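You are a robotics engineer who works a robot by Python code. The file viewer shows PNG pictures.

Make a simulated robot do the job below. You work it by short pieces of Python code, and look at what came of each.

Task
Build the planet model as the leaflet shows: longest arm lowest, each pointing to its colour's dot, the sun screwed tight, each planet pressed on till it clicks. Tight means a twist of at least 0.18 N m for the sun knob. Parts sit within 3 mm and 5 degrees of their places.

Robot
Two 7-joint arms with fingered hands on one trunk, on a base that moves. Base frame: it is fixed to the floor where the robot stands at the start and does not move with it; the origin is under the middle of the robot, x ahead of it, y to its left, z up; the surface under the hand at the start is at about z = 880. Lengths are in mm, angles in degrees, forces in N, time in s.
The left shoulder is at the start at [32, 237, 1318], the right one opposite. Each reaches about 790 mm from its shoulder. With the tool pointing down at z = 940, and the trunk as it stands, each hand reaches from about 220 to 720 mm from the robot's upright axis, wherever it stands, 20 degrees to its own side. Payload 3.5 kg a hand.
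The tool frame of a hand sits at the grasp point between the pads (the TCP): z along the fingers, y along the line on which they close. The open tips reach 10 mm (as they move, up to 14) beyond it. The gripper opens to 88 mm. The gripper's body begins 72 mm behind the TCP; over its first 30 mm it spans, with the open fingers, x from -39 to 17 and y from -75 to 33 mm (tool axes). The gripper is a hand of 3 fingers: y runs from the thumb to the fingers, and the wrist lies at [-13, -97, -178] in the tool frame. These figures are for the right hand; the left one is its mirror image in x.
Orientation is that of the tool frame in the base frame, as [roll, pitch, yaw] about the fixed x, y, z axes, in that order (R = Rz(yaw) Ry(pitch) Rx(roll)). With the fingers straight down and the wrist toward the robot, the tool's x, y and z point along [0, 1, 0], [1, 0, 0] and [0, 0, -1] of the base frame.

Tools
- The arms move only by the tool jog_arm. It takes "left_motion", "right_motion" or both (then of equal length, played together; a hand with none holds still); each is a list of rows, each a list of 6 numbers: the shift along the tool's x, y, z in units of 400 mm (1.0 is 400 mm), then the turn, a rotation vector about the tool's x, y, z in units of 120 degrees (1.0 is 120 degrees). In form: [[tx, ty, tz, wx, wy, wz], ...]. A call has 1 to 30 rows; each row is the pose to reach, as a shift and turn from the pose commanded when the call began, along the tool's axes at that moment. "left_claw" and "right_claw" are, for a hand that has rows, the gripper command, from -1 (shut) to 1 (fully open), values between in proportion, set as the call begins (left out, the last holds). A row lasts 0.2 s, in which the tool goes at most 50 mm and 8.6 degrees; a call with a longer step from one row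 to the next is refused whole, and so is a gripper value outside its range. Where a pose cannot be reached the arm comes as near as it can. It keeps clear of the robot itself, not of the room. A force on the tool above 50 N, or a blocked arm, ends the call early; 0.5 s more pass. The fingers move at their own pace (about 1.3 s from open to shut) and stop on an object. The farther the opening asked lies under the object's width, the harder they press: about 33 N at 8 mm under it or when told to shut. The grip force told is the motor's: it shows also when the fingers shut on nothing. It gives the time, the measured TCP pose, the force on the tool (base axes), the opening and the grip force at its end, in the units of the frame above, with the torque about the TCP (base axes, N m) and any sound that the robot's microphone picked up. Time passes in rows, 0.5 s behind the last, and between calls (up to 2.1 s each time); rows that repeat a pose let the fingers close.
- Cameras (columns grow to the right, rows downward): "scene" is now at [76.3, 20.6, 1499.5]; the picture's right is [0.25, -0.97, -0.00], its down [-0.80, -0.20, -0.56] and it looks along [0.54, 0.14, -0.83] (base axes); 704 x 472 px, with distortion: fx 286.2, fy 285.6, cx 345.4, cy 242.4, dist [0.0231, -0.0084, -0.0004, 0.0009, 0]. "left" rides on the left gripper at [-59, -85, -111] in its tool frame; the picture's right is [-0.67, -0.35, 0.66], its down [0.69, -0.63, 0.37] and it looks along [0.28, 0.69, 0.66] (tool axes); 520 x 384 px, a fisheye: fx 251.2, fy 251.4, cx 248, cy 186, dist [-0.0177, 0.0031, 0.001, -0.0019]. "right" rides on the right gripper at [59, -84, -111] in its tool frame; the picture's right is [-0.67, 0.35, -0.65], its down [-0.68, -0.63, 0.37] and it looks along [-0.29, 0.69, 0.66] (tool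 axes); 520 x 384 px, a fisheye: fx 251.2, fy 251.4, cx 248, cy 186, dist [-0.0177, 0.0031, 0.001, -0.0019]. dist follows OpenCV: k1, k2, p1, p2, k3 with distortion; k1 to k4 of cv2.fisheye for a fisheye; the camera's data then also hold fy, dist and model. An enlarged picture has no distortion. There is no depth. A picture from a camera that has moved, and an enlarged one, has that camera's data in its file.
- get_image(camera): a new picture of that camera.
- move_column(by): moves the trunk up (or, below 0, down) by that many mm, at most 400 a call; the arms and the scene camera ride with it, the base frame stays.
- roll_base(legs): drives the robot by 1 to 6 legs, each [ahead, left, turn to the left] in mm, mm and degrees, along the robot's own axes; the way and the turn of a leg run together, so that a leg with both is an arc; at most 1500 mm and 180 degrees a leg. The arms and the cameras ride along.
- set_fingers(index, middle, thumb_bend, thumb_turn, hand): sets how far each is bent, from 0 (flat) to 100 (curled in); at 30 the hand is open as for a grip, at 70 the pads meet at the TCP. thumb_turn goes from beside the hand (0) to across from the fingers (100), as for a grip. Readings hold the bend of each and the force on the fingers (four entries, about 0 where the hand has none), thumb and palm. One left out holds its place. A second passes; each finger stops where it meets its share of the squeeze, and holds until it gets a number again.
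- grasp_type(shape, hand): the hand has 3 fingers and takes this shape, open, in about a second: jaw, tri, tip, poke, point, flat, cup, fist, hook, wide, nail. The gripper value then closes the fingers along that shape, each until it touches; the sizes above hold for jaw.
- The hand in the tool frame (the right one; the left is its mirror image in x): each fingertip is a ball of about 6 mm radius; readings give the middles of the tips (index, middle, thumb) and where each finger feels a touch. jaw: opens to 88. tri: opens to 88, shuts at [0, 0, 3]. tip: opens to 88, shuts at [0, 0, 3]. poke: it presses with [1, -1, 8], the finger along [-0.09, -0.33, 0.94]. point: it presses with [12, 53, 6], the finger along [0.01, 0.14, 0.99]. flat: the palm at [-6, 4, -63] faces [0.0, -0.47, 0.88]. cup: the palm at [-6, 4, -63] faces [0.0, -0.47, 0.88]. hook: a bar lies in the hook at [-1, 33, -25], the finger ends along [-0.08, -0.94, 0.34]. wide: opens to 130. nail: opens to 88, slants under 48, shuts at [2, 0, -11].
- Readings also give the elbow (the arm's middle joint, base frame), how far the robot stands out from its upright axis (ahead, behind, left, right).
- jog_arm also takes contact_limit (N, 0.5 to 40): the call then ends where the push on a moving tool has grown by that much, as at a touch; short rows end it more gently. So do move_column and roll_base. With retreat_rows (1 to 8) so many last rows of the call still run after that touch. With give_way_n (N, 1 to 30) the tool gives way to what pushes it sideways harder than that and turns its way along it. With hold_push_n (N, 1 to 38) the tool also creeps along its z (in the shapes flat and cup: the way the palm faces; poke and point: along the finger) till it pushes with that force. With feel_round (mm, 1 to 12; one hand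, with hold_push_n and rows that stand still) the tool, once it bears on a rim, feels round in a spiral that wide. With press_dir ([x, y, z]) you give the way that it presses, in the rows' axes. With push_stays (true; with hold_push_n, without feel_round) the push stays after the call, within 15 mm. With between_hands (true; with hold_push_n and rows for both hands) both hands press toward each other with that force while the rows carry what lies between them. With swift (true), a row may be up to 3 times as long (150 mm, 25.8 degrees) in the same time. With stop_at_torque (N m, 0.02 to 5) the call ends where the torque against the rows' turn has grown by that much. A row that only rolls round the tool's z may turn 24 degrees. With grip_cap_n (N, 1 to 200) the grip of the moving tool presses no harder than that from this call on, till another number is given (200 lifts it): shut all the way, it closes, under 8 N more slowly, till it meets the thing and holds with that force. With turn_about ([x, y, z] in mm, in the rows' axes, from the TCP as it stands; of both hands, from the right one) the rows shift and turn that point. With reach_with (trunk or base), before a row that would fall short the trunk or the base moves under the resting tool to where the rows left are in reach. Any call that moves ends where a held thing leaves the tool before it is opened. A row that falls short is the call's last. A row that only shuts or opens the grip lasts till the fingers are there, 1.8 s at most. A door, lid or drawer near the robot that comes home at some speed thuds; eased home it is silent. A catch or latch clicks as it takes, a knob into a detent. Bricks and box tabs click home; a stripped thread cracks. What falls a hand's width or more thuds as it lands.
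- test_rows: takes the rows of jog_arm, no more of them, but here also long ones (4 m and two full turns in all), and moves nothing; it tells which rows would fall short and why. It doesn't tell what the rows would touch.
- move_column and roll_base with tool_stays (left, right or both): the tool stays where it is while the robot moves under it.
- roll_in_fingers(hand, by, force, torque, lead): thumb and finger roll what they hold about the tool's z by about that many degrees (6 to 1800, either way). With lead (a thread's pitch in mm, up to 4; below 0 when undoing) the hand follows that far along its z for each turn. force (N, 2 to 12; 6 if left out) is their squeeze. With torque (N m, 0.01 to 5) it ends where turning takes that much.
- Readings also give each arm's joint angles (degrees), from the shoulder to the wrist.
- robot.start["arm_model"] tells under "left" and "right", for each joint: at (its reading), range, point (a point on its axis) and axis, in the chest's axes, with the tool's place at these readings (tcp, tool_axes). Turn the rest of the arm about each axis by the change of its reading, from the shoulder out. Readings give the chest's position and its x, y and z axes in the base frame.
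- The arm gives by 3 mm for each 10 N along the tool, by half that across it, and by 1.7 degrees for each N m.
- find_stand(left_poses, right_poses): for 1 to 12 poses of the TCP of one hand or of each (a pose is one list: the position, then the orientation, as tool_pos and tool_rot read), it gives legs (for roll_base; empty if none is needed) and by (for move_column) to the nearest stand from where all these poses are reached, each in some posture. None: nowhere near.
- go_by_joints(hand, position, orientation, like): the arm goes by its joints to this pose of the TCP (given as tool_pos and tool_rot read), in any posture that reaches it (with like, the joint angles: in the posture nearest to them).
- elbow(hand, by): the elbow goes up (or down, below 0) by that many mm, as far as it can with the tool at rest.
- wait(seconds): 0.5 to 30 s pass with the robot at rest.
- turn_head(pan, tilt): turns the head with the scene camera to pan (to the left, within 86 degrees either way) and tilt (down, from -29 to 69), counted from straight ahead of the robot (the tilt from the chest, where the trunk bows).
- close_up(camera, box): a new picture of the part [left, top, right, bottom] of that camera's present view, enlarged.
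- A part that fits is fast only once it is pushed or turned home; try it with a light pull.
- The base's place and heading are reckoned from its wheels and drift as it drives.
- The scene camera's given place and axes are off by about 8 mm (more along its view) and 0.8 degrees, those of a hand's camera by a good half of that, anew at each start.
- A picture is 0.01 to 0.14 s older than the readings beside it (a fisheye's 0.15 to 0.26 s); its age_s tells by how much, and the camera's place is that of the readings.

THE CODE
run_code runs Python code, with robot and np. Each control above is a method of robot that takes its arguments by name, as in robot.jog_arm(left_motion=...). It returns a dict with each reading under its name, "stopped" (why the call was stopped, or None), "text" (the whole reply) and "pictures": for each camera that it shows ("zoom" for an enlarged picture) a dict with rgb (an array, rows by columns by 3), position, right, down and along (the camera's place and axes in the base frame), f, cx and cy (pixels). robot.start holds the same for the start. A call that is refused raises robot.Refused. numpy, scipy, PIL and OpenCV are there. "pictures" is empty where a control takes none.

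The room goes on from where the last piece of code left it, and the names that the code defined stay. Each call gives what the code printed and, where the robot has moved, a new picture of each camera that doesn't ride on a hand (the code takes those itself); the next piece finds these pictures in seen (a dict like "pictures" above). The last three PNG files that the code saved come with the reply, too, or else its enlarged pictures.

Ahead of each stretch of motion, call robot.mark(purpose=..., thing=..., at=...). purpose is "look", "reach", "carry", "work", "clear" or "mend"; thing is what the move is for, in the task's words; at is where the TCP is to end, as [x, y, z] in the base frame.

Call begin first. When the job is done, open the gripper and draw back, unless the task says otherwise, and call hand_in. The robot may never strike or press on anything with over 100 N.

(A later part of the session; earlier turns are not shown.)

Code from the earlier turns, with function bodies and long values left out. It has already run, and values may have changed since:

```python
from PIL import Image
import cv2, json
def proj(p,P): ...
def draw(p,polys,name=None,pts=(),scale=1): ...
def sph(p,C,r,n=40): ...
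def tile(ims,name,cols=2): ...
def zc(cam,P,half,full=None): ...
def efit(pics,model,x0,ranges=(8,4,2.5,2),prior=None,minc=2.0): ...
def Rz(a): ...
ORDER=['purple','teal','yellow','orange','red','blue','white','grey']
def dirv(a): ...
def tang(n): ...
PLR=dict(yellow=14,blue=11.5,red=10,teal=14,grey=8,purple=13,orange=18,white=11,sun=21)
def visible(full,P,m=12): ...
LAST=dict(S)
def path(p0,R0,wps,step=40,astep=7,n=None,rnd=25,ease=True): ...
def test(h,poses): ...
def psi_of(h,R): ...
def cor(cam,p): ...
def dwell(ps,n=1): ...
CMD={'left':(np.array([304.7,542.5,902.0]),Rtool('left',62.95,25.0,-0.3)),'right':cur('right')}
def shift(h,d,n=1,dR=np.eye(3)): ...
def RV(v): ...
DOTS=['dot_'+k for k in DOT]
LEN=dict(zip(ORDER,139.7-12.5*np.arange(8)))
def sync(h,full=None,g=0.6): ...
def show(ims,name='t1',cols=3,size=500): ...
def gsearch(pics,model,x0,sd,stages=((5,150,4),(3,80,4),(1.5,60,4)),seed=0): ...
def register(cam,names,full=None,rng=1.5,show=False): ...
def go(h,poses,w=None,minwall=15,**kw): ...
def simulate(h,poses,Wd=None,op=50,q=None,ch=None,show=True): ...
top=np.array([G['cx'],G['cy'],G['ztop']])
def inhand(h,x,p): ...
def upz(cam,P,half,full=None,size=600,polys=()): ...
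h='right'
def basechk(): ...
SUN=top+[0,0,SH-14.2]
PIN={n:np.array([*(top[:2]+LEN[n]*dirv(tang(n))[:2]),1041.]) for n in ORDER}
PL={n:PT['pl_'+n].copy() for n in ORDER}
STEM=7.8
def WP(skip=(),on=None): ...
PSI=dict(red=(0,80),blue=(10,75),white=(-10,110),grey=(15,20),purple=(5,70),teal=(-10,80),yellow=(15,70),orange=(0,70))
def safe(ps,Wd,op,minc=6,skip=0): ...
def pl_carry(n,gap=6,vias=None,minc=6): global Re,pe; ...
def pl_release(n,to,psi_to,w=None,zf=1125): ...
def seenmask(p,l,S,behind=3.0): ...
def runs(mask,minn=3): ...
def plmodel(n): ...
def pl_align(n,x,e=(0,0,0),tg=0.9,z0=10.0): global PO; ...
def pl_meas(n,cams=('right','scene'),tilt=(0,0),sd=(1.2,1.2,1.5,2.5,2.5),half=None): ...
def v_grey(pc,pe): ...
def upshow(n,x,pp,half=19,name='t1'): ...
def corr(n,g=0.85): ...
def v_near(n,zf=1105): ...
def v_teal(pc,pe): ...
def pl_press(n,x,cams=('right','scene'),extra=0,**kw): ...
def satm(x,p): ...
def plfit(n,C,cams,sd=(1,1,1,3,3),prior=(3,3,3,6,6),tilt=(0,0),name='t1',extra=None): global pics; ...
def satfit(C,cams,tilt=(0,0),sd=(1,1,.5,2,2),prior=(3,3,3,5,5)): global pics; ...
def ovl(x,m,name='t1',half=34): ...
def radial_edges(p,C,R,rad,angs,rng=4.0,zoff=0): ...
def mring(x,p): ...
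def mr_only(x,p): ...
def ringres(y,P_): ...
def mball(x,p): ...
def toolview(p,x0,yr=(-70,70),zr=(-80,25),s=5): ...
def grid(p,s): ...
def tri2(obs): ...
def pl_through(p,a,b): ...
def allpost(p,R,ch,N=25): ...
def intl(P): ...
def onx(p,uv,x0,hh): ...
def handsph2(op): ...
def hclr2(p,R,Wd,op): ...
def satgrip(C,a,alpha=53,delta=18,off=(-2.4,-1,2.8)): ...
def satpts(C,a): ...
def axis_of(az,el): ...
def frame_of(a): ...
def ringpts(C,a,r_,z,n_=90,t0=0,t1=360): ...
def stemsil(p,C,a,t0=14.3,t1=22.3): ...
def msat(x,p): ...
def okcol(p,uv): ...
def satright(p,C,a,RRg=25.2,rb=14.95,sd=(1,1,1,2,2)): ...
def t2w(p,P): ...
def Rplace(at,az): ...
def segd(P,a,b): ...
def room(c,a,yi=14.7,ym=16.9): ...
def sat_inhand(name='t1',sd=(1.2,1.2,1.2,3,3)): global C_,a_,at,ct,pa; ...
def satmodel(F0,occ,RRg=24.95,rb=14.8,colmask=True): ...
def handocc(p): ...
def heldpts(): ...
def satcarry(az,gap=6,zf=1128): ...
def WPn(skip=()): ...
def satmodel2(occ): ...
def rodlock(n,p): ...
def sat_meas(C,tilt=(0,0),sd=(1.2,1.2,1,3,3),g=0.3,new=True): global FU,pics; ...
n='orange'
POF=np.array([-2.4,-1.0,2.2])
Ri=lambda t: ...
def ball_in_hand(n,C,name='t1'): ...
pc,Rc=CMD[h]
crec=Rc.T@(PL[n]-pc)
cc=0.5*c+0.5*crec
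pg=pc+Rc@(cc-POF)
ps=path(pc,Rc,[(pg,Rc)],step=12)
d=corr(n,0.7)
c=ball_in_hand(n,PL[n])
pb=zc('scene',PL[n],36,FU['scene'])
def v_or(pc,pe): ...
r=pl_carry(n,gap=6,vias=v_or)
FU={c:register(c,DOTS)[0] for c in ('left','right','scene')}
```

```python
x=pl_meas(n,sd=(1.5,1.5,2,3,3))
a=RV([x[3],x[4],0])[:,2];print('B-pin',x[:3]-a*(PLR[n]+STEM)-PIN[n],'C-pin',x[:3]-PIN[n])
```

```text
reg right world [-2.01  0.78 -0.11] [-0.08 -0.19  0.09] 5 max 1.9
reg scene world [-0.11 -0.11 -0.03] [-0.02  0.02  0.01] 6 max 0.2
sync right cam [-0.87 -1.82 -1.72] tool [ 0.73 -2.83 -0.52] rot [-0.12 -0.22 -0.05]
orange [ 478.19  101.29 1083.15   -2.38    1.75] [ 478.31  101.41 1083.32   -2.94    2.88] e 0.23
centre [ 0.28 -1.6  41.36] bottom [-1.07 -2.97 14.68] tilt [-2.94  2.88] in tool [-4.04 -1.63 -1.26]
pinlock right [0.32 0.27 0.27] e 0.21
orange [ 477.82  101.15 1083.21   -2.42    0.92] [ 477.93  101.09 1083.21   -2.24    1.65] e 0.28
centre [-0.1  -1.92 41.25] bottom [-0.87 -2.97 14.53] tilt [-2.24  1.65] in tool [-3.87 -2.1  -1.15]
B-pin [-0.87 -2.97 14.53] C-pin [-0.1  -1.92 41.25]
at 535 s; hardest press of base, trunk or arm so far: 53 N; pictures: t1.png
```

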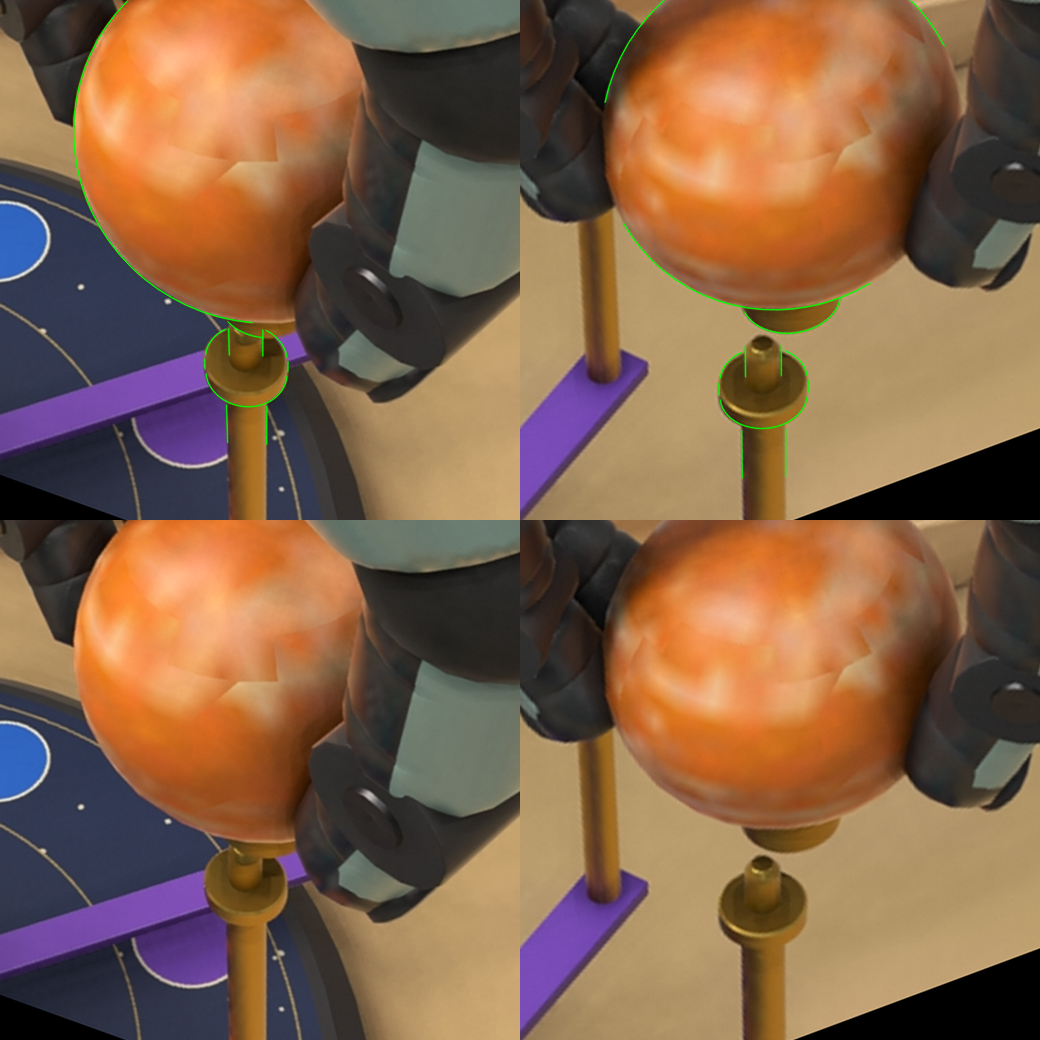

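```python
pl_align(n,x,tg=0.85,z0=10.0)
x=pl_meas(n,sd=(1,1,1.5,2,2))
FU['left']=register('left',DOTS)[0]
tile([upz(c,PIN[n]+[0,0,8],20,FU[c],600)[0] for c in ('left','scene')],'t3',2)
```

```text
t=535.8 right [ 475.8  107.7 1076.2] psi/tilt/pitch [59.91 -0.3   2.5 ] F [0.6, -0.2, -0.8] T [-0.02, 0.04, -0.01] w 27.8 g 8.6 stop: None
   q [35.8, 13.4, -20.3, 107.5, 79.7, -112.2, 24.3] elbow [253.7, -140.2, 1084.7] wall 150
   meas-cmd [-0.07  0.73 -1.44] [ 0.05 -0.11 -0.08] ff [4.1, 3.5, 0.0, 0.0, 7.0, 0.0]
reg right world [-1.56  0.79  0.42] [-0.06 -0.38  0.16] 5 max 1.7
reg scene world [-0.08 -0.15  0.01] [-0.01  0.02  0.01] 6 max 0.4
sync right cam [-1.65  1.27 -0.81] tool [-0.07  0.73 -1.44] rot [-0.03  0.13 -0.1 ]
orange [ 477.71  105.92 1079.1    -1.01    0.32] [ 477.75  105.92 1079.19   -0.61    0.98] e 0.30
centre [-0.28  2.91 37.23] bottom [-0.74  2.62 10.48] tilt [-0.61  0.98] in tool [-2.55 -0.01 -1.87]
pinlock right [0.06 0.4  0.16] e 0.19
orange [ 477.92  105.73 1078.6    -0.03    0.34] [ 477.98  105.73 1078.7    -0.4     0.7 ] e 0.33
centre [-0.05  2.72 36.74] bottom [-0.38  2.53  9.99] tilt [-0.4  0.7] in tool [-2.84 -0.08 -1.39]
reg left world [-0.35 -0.99 -1.68] [-0.14 -0.04 -0.04] 7 max 1.0
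at 536 s; hardest press of base, trunk or arm so far: 53 N; pictures: scene, t1.png, t3.png
```

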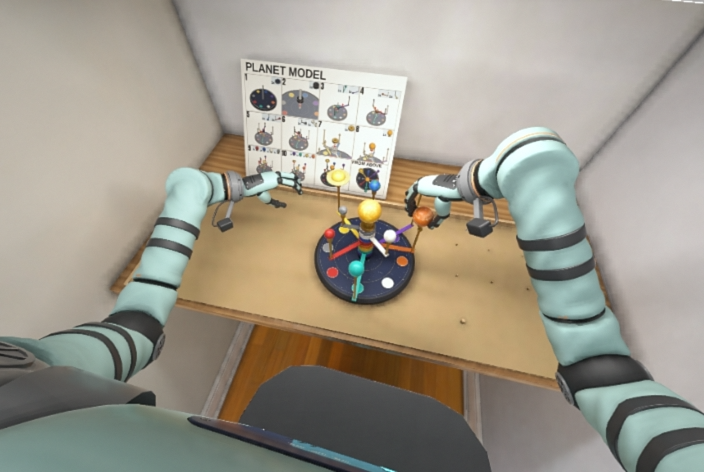

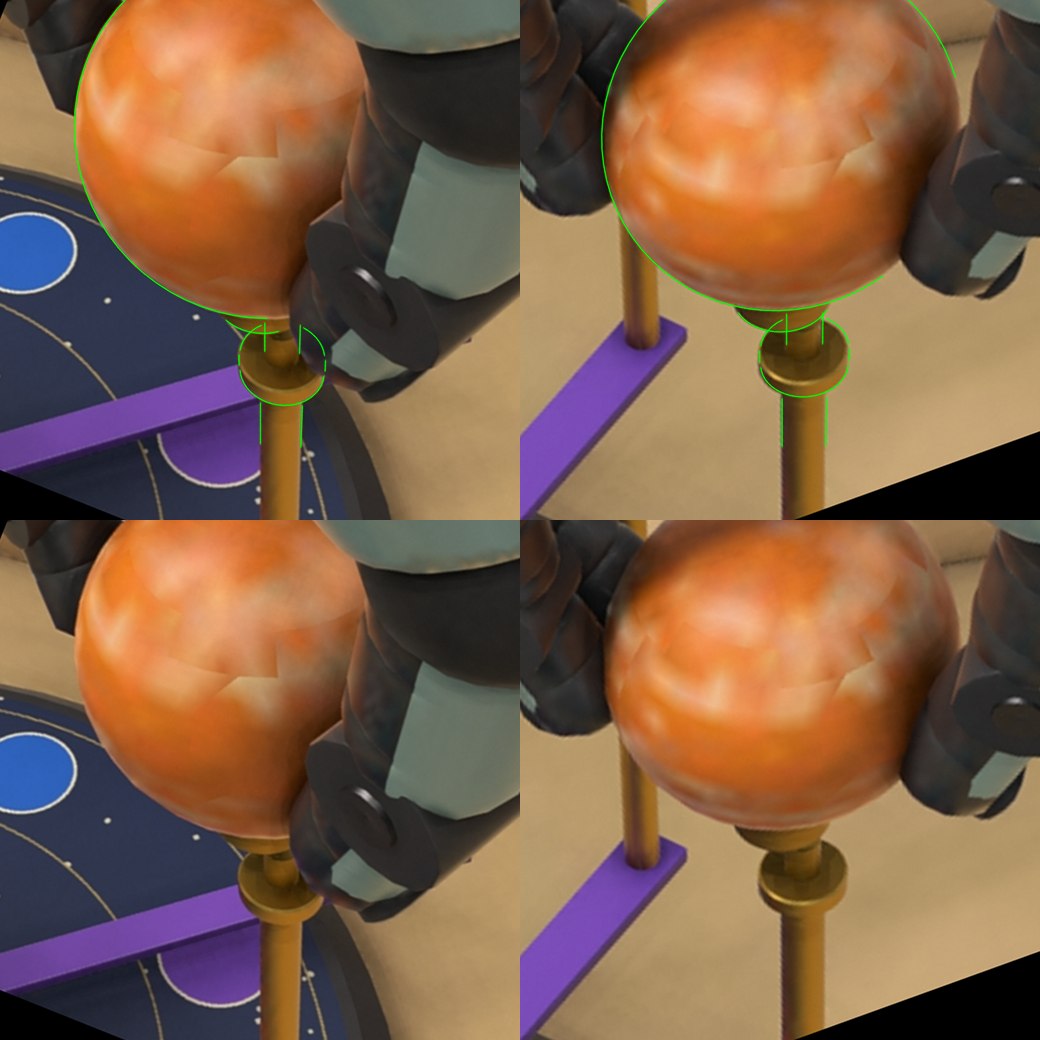

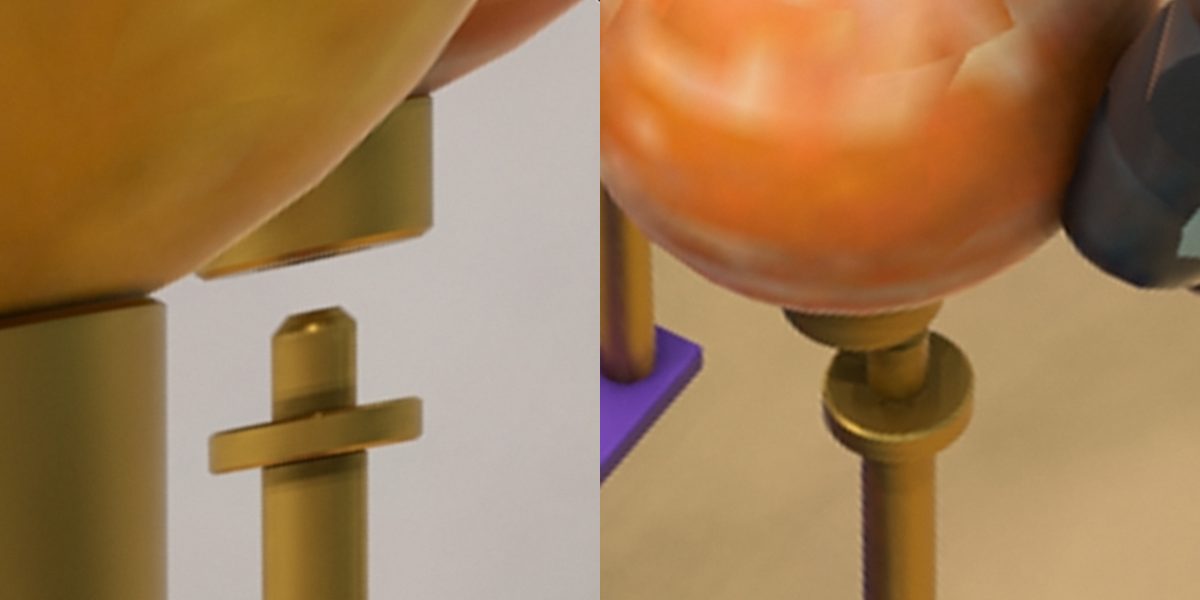

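```python
pl_align(n,x,e=(0,0.2,0),tg=0.3,z0=9.6)
x=pl_meas(n,sd=(1,1,1.5,2,2))
FU['left']=register('left',DOTS)[0]
tile([upz(c,PIN[n]+[0,0,8],20,FU[c],600)[0] for c in ('left','scene')],'t3',2)
```

```text
t=536.9 right [ 476.2  105.2 1076.1] psi/tilt/pitch [59.91 -0.3   2.5 ] F [0.1, -0.2, -0.1] T [0.0, 0.01, 0.01] w 29.9 g 8.1 stop: None
   q [35.7, 13.7, -20.2, 107.6, 79.9, -112.1, 24.2] elbow [249.3, -143.2, 1087.9] wall 147
   meas-cmd [ 0.32  0.31 -0.81] [-0.06  0.06 -0.05] ff [4.3, 3.1, 0.0, 0.0, 7.1, 0.0]
reg right world [-1.78 -0.71 -0.33] [-0.24 -0.27  0.06] 5 max 1.7
reg scene world [-0.07 -0.14  0.01] [-0.01  0.02  0.01] 6 max 0.3
sync right cam [-1.2   1.   -0.92] tool [ 0.32  0.31 -0.81] rot [-0.15  0.11 -0.07]
orange [ 478.28  103.39 1078.64   -0.29   -5.57] [ 477.85  103.35 1079.05    0.47   -5.85] e 0.61
centre [-0.18  0.33 37.09] bottom [ 2.55  0.55 10.48] tilt [ 0.47 -5.85] in tool [-2.74 -0.34 -2.4 ]
pinlock right [0.13 0.7  0.3 ] e 0.20
orange [ 478.83  103.16 1077.53   -2.86   -7.54] [ 478.65  103.1  1078.     -2.86   -7.54] e 0.45
centre [ 0.62  0.08 36.04] bottom [ 4.13 -1.25  9.56] tilt [-2.86 -7.54] in tool [-3.55 -0.2  -1.35]
reg left world [-0.28 -0.82 -1.85] [-0.1  -0.05 -0.05] 6 max 1.2
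at 537 s; hardest press of base, trunk or arm so far: 53 N; pictures: scene, t1.png, t3.png
```

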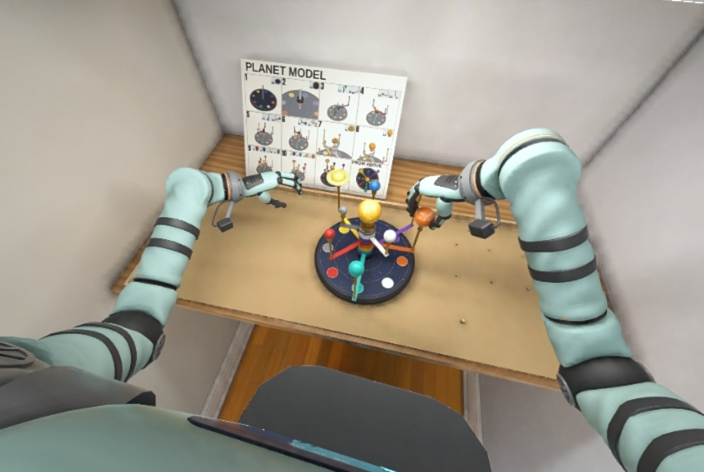

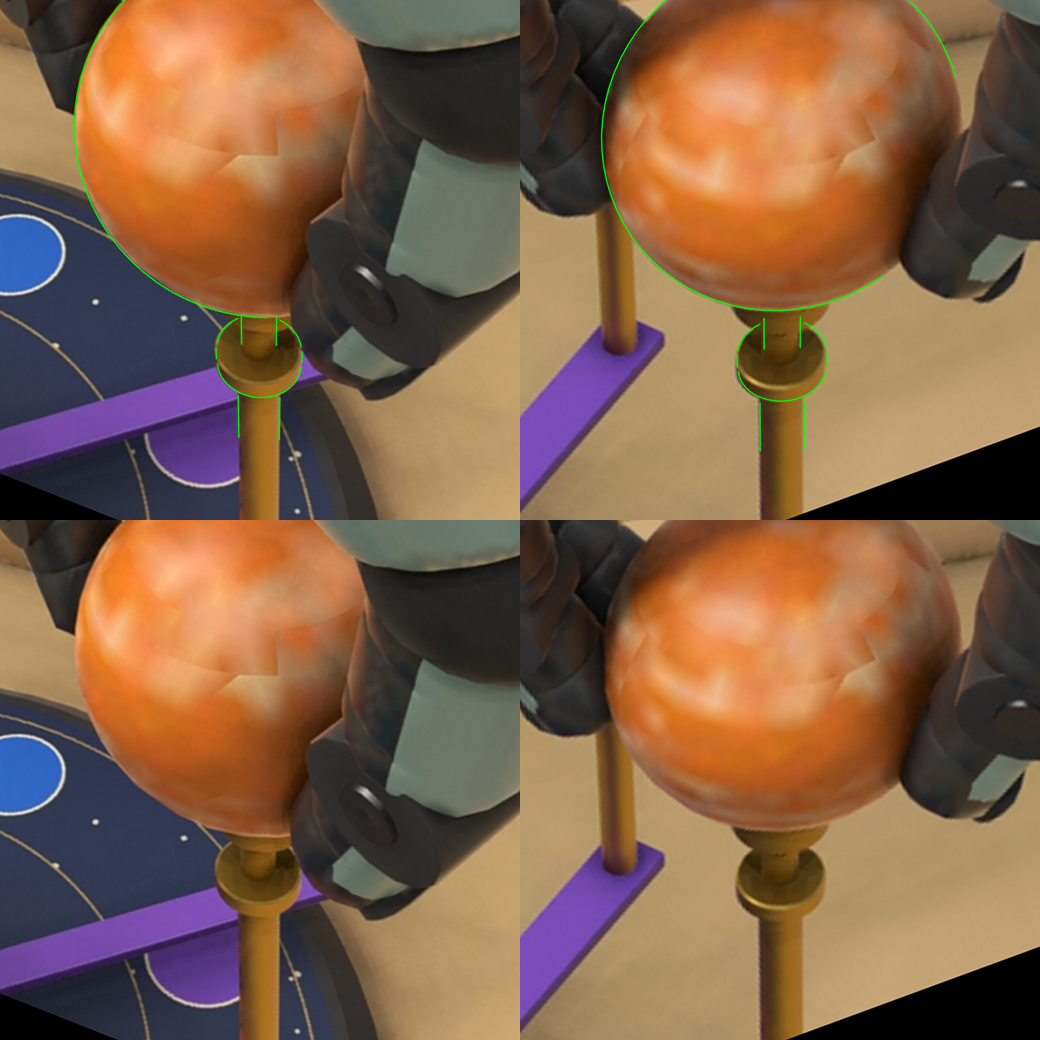

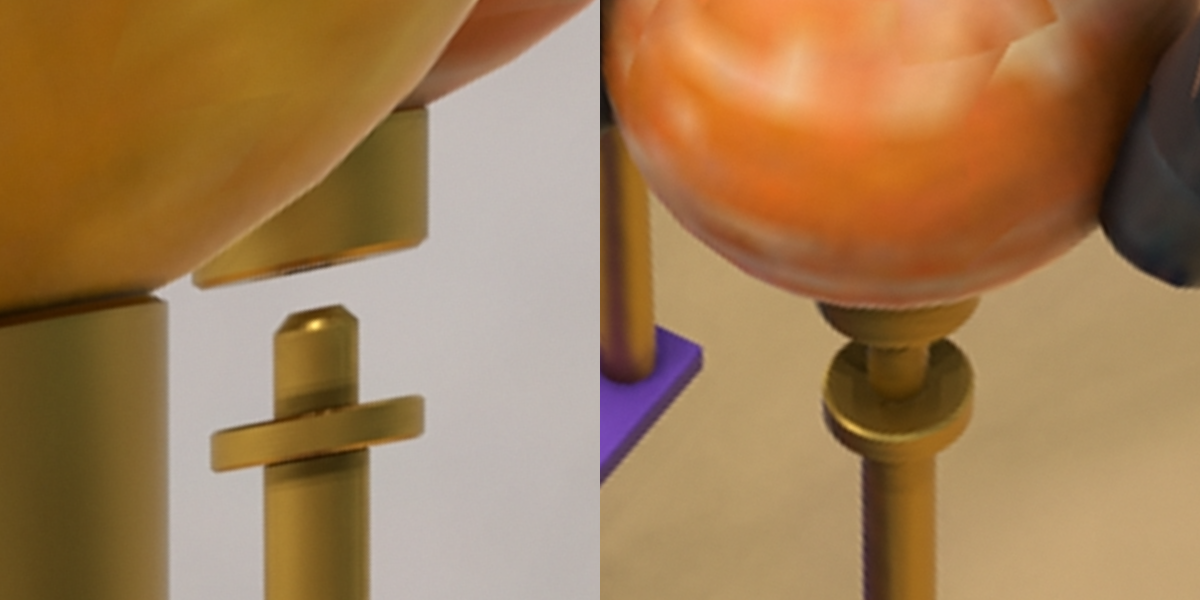

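```python
H=PLR[n]+STEM;x=np.array([*(PIN[n]+[0.4,0.1,9.6+H]),-0.2,0.3])
snap=pl_press(n,x,cams=('left','scene'),zend=-2.5,lim=7,extra=1.3);print(snap,LAST[h+'_fingertips'],LAST.get(h+'_touch'))
```

```text
clr 16.5
t=539.2 right [ 476.3  104.4 1064.8] psi/tilt/pitch [59.91 -0.3   2.5 ] F [-0.7, -1.9, 3.3] T [-0.03, -0.02, 0.01] w 29.9 g 12.4 stop: None
   q [34.4, 13.4, -20.5, 106.7, 78.0, -110.0, 21.7] elbow [247.4, -140.8, 1080.9] wall 150
    ['heard: snap']
   meas-cmd [ 0.9  -0.65  0.26] [-0.11  0.18 -0.03] ff [3.5, 3.0, 0.0, 0.0, 7.6, 0.1]
now at -2.499999999999954
t=540.4 right [ 477.3  105.6 1068.2] psi/tilt/pitch [59.92 -0.4   2.4 ] F [-0.3, 2.1, -3.9] T [-0.01, 0.04, 0.02] w 27.2 g 12.4 stop: None
   q [34.8, 13.7, -20.6, 107.3, 78.7, -110.7, 22.8] elbow [246.7, -143.1, 1080.7] wall 147
   meas-cmd [ 1.9   0.55 -1.85] [-0.25  0.14 -0.03] ff [7.0, 5.0, 0.1, 0.1, 9.3, 0.0]
['left_mean force: [0.05, 0.26, 0.01]', 'right_mean force: [-0.3, 1.98, -3.97]']
True [[6.3, 19.1, 3.4], [-9.6, 20.6, 3.7], [0.8, -21.2, 2.9]] [[5.2, 16.3, 2.6], [-8.3, 17.2, 1.4], [0.3, -18.2, 2.0]]
at 540 s; hardest press of base, trunk or arm so far: 53 N; pictures: scene, t1.png
```

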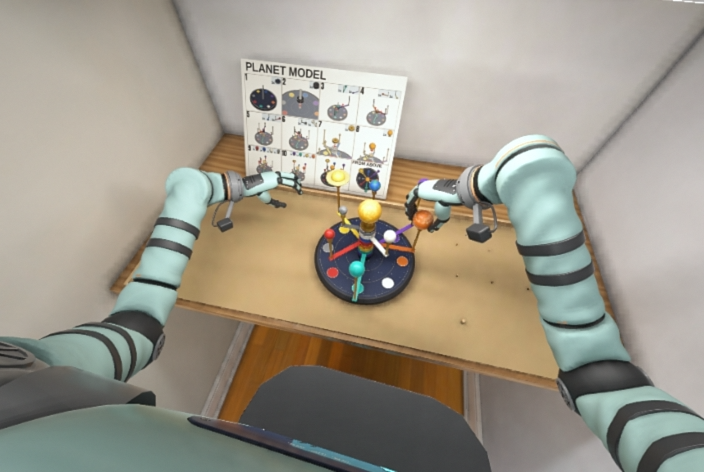

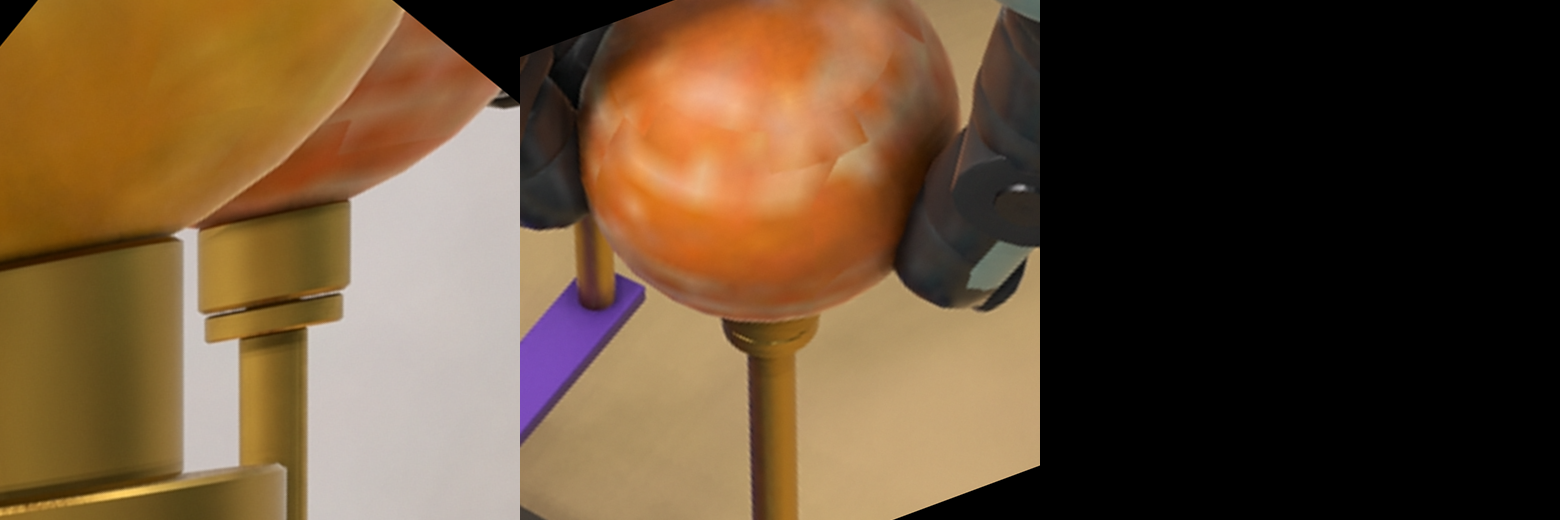

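```python
r=pl_release(n,(455,-10,1135),40,w=54,zf=1122)
FU={c:register(c,DOTS)[0] for c in ('left','right','scene')};basechk()
p=zc('scene',np.array([474,205,1000.]),185,FU['scene']);Image.fromarray(cv2.resize(p['rgb'],None,fx=1.7,fy=1.7,interpolation=cv2.INTER_CUBIC)).save('t1.png')
show([FU['left']['rgb'],FU['right']['rgb']],'t2',2,800)
```

```text
sim right 7 rows err 0.0 margin 21 elbowwall 57 clr 7 q [  35.   31.  -13.  123.   94. -125.   53.] elbow [ 245. -233. 1116.]
  plain: err 0.0 margin 21 wall [148. 146. 141. 119.  93.  71.  57.] [  35.   31.  -13.  123.   94. -125.   53.]
  clr [ 7. 10. 29. 27. 41. 63. 81.]
test: every row is in reach
right fingertips at the last pose, as now bent (base frame): [[465.0, 5.0, 1133.0], [474.0, -5.0, 1132.0], [437.0, -24.0, 1133.0]]
t=543.8 right [ 457.8   -9.4 1134. ] psi/tilt/pitch [39.9  0.   0. ] F [0.3, -0.1, -0.3] T [-0.04, -0.02, -0.01] w 55.4 g 0.1 stop: None
   q [34.8, 31.8, -12.7, 122.9, 93.9, -124.3, 52.9] elbow [245.4, -233.3, 1115.2] wall 57
   meas-cmd [ 2.8  0.6 -1. ] [ 0.  -0.  -0.1] ff [0.1, 0.0, 0.1, 0.0, 0.1, 0.1]
reg left world [-1.   -0.12 -0.06] [-0.01 -0.02  0.01] 6 max 1.2
reg right world [ 0.02  0.84 -0.5 ] [0.2  0.04 0.27] 4 max 0.7
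reg scene world [-0.05 -0.14  0.03] [-0.01  0.02  0.  ] 6 max 0.3
base moved -0.01 0.01 mm, turned 0.02 deg (6 dots)
at 544 s; hardest press of base, trunk or arm so far: 53 N; pictures: scene, t1.png, t2.png
```

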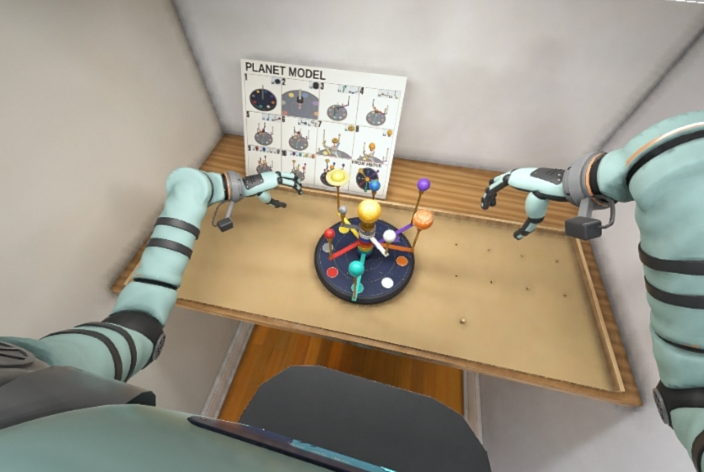

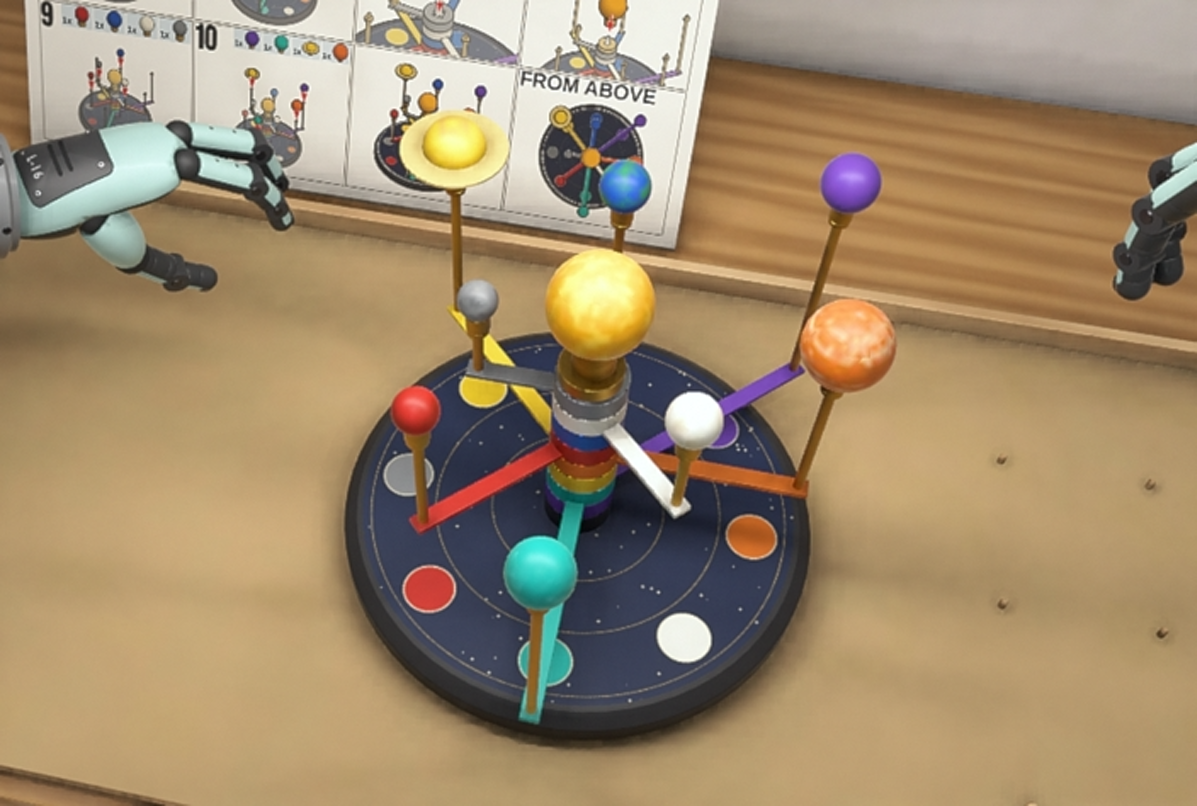

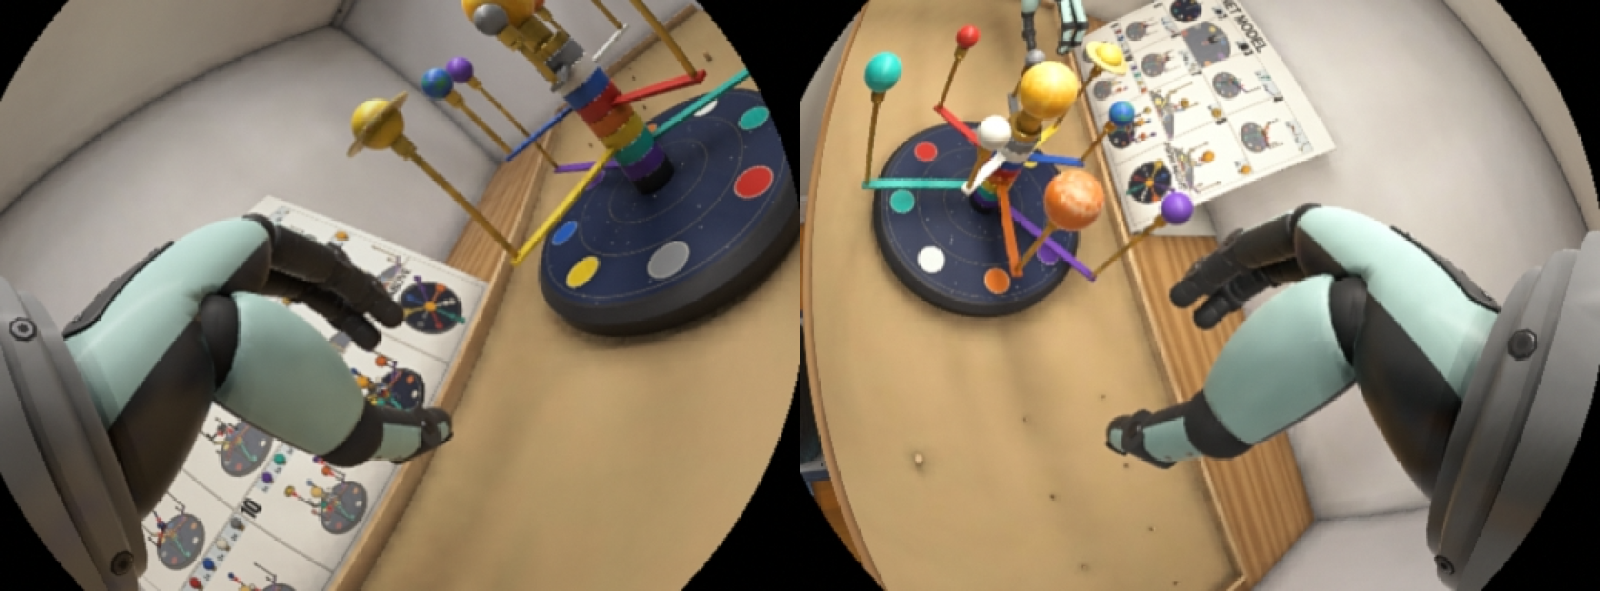

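```python
RES={};ims=[]
allS={k:np.array([*(top[:2]+LEN[k]*dirv(tang(k))[:2]),1041.7+STEM+PLR[k],PLR[k]]) for k in ORDER};allS['sun']=np.array([*SUN,PLR['sun']])
for k in list(ORDER)+['sun']:
    C=allS[k][:3].copy();P_=[];K={}
    occ=np.array([v for j,v in allS.items() if j!=k])+[0,0,0,2.5]
    for c in ('scene','left','right'):
        f=cor(c,FU[c])
        if not visible(f,C): continue
        uv=proj(f,C)[0]
        if c!='scene' and (uv[1]<22 or uv[1]>362): continue
        p=zc(c,C,PLR[k]+10,FU[c]);S=sph(p,C,PLR[k],72);ok=seenmask(p,S,occ,0)&((S-C)[:,2]>(2 if k=='yellow' else -0.8*PLR[k]))
        if k=='yellow' and c=='left': ok=np.abs((S-C)[:,2]+0)>6;ok&=(S-C)[:,2]>-12
        if ok.sum()>20: K[id(p)]=runs(ok);P_.append(p)
    m=lambda x,p:[sph(p,np.array(x),PLR[k],72)[i] for i in K[id(p)]]
    x,s_=gsearch(P_,m,C,(1.2,1.2,1.0));x,e=efit(P_,m,x,ranges=(4,3,2),prior=(6,6,6));RES[k]=x-C
    line='%-7s'%k+str((x-C).round(1))+' |d| %.1f'%np.linalg.norm(x-C)+' e %.2f '%e+str([p['cam'] for p in P_])
    if k!='sun':
        u=dirv(tang(k));w_=dirv(tang(k)+90);line+=' radial %.1f tang %.1f (%.1f deg)'%((x-C)@u,(x-C)@w_,np.degrees((x-C)@w_/LEN[k]))
    print(line);ims+=[cv2.resize(draw(p,m(x,p)),(220,220),interpolation=cv2.INTER_AREA) for p in P_]
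tile(ims,'t1',7)
tile([upz(c,np.array([*top[:2],985.]),85,FU[c],750)[0] for c in ('left','right')],'t2',2)
```

```text
purple [-0.3  0.5  1.5] |d| 1.6 e 0.26 ['scene', 'left', 'right'] radial -0.6 tang 0.2 (0.1 deg)
teal   [0.4 1.1 1. ] |d| 1.5 e 0.41 ['scene', 'right'] radial -0.4 tang -1.0 (-0.5 deg)
yellow [ 0.4 -0.5  0.8] |d| 1.0 e 0.27 ['scene', 'left', 'right'] radial -0.1 tang -0.6 (-0.3 deg)
orange [-0.5  0.6  0.9] |d| 1.2 e 0.50 ['scene', 'right'] radial -0.6 tang -0.5 (-0.3 deg)
red    [1.  0.5 0.5] |d| 1.2 e 0.42 ['scene', 'right'] radial -0.4 tang -1.0 (-0.7 deg)
blue   [-0.2  0.7  0.6] |d| 0.9 e 0.37 ['scene', 'left', 'right'] radial -0.2 tang 0.7 (0.5 deg)
white  [0.8 0.1 0.3] |d| 0.8 e 0.21 ['scene', 'right'] radial -0.6 tang 0.5 (0.4 deg)
grey   [ 0.4 -0.  -0.2] |d| 0.4 e 0.24 ['scene', 'right'] radial -0.1 tang -0.4 (-0.4 deg)
sun    [0.6 0.5 0.5] |d| 0.9 e 0.41 ['scene', 'right']
at 544 s; hardest press of base, trunk or arm so far: 53 N; pictures: t1.png, t2.png
```

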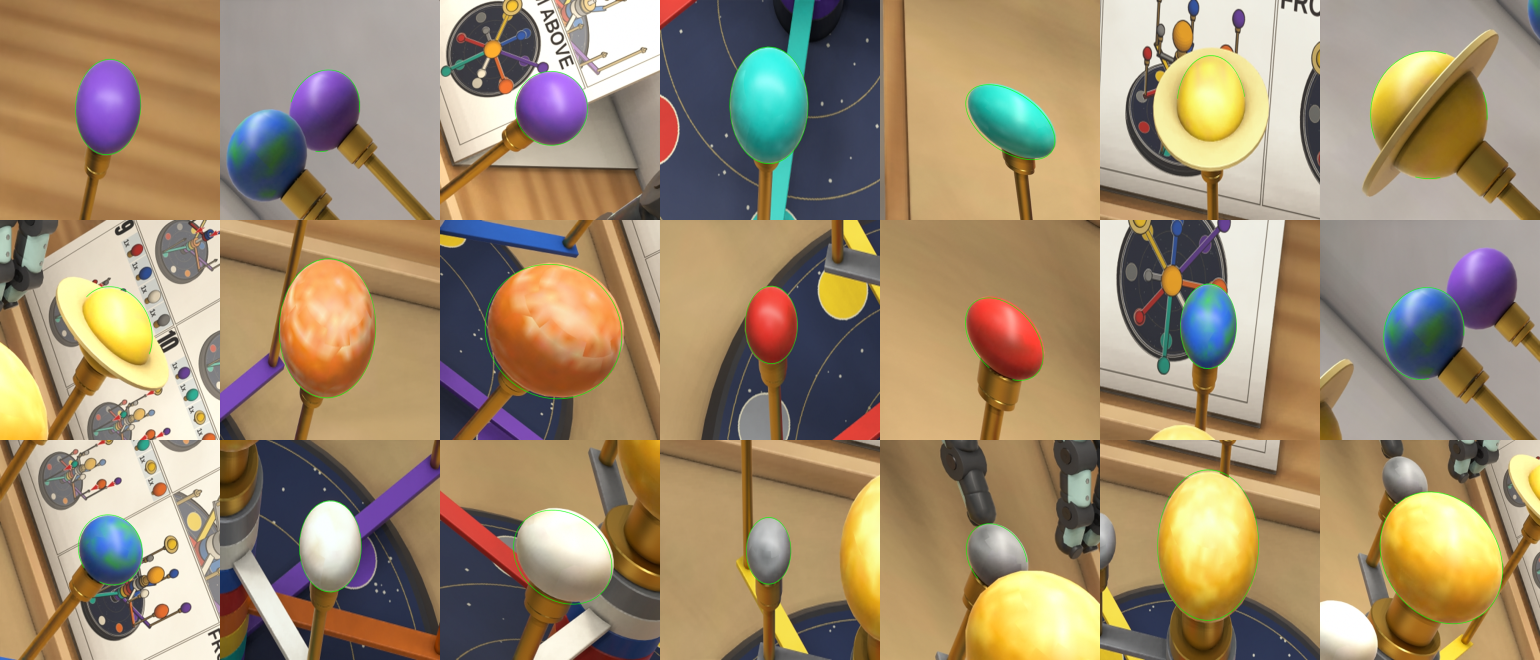

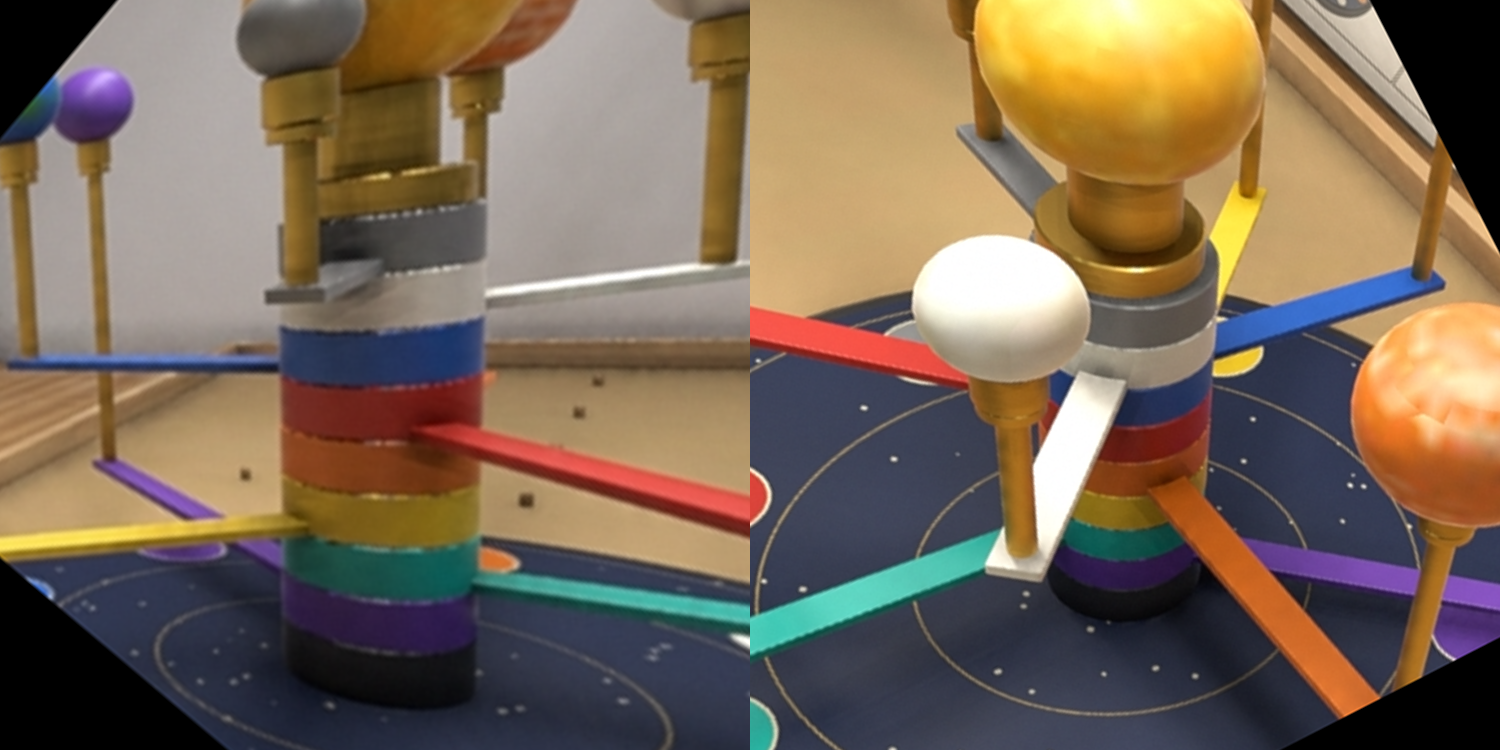

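```python
tile([upz('left',PIN[k]+[0,0,3],13,FU['left'],420)[0] for k in ('yellow','blue','purple')],'t2',3)
pL,RL=CMD['left'];pn=pL+60*dirv(125)+[0,0,65];psl=path(pL,RL,[(pn,RL)],step=28)
q,o=simulate('left',psl,WPn(),op=70);print(o[:,3].round());assert 'every row' in test('left',psl)['text'] and o[:,2].min()>60 and o[:,3].min()>40
robot.mark(purpose='clear',thing='planet model',at=[float(v) for v in pn.round()])
r=go('left',psl,w=70,grip_cap_n=200)
f=register('scene',DOTS)[0];basechk();print(r['text'].split('\n')[-3:])
p=zc('scene',np.array([474,205,1000.]),200,f);Image.fromarray(cv2.resize(p['rgb'],None,fx=1.5,fy=1.5,interpolation=cv2.INTER_CUBIC)).save('t1.png')
```

```text
sim left 5 rows err 0.2 margin 48 elbowwall 122 clr 61 q [ 10.  34.  14.  95. 114. -80. -35.] elbow [ 123.  548. 1071.]
[ 61.  70.  81.  91. 100.]
test: every row is in reach
left fingertips at the last pose, as now bent (base frame): [[513.0, 426.0, 1062.0], [523.0, 435.0, 1063.0], [489.0, 462.0, 1034.0]]
t=545.2 left [ 500.3  447.9 1048.9] psi/tilt/pitch [-50.1  -0.   33.9] F [0.0, 0.1, 0.4] T [-0.02, 0.01, -0.01] w 71.2 g 0.0 stop: None
   q [9.2, 33.9, 13.5, 95.3, 113.3, -79.4, -35.3] elbow [120.3, 551.8, 1068.8] wall 118
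   meas-cmd [-1.31 -0.8  -3.43] [ 0.16 -0.05 -0.01] ff [0.0, 0.1, 0.0, 0.0, 0.0, 0.0]
reg scene world [-0.04 -0.15  0.  ] [-0.01  0.02  0.  ] 6 max 0.2
base moved -0.01 0.01 mm, turned 0.02 deg (6 dots)
['head pan, tilt: [14.2, 54.9]', 'hardest press of base, trunk or arm so far: 53 N', 'stops so far: 1']
at 545 s; hardest press of base, trunk or arm so far: 53 N; pictures: scene, t2.png, t1.png
```

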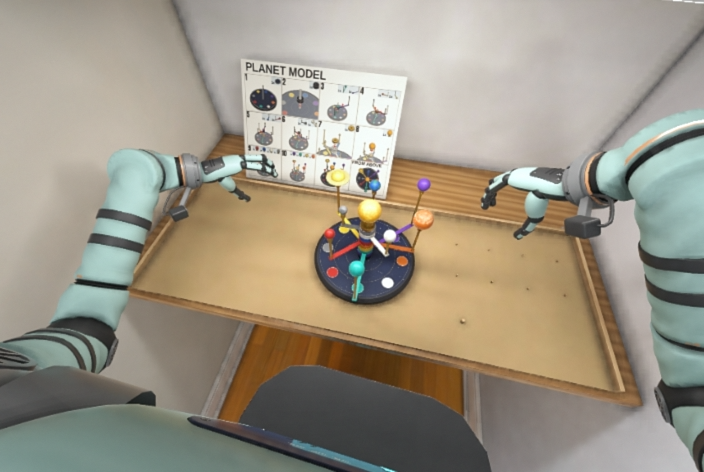

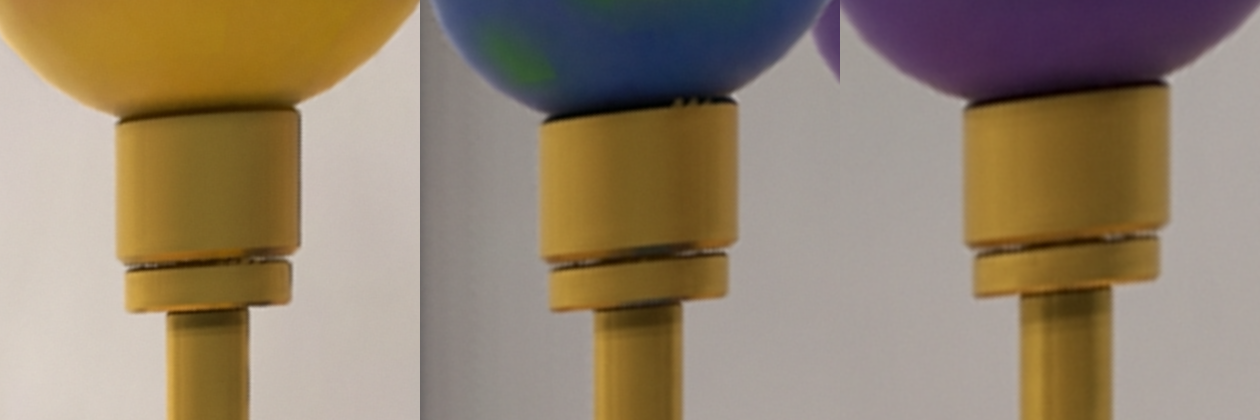

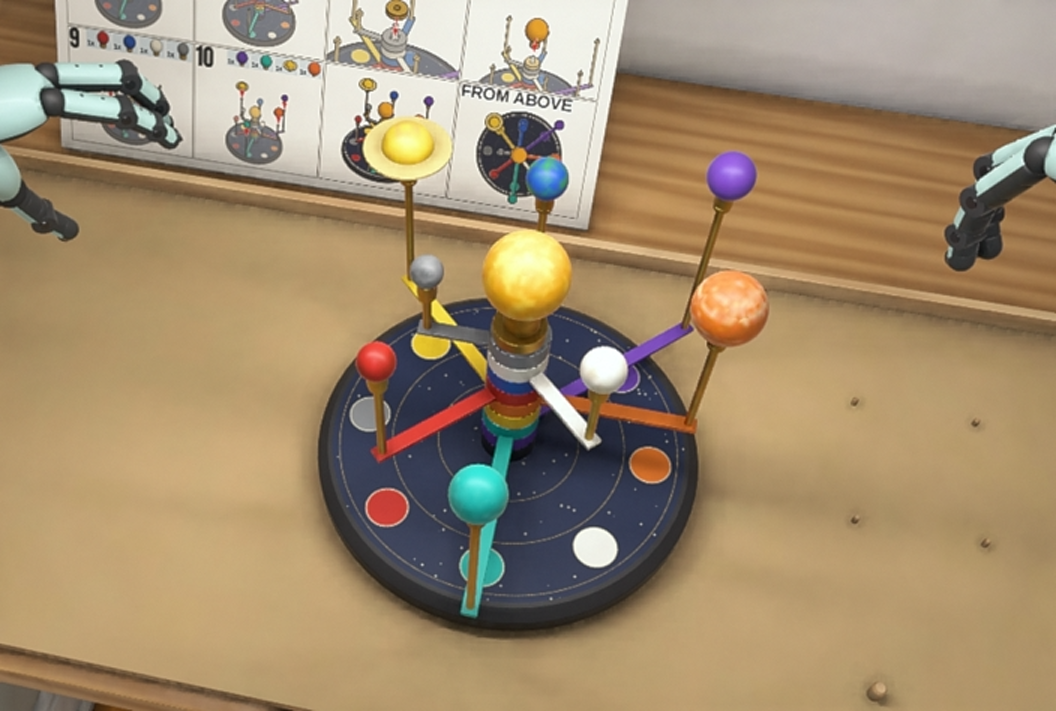

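Request:
hand_in()

```text
Handed in.
```

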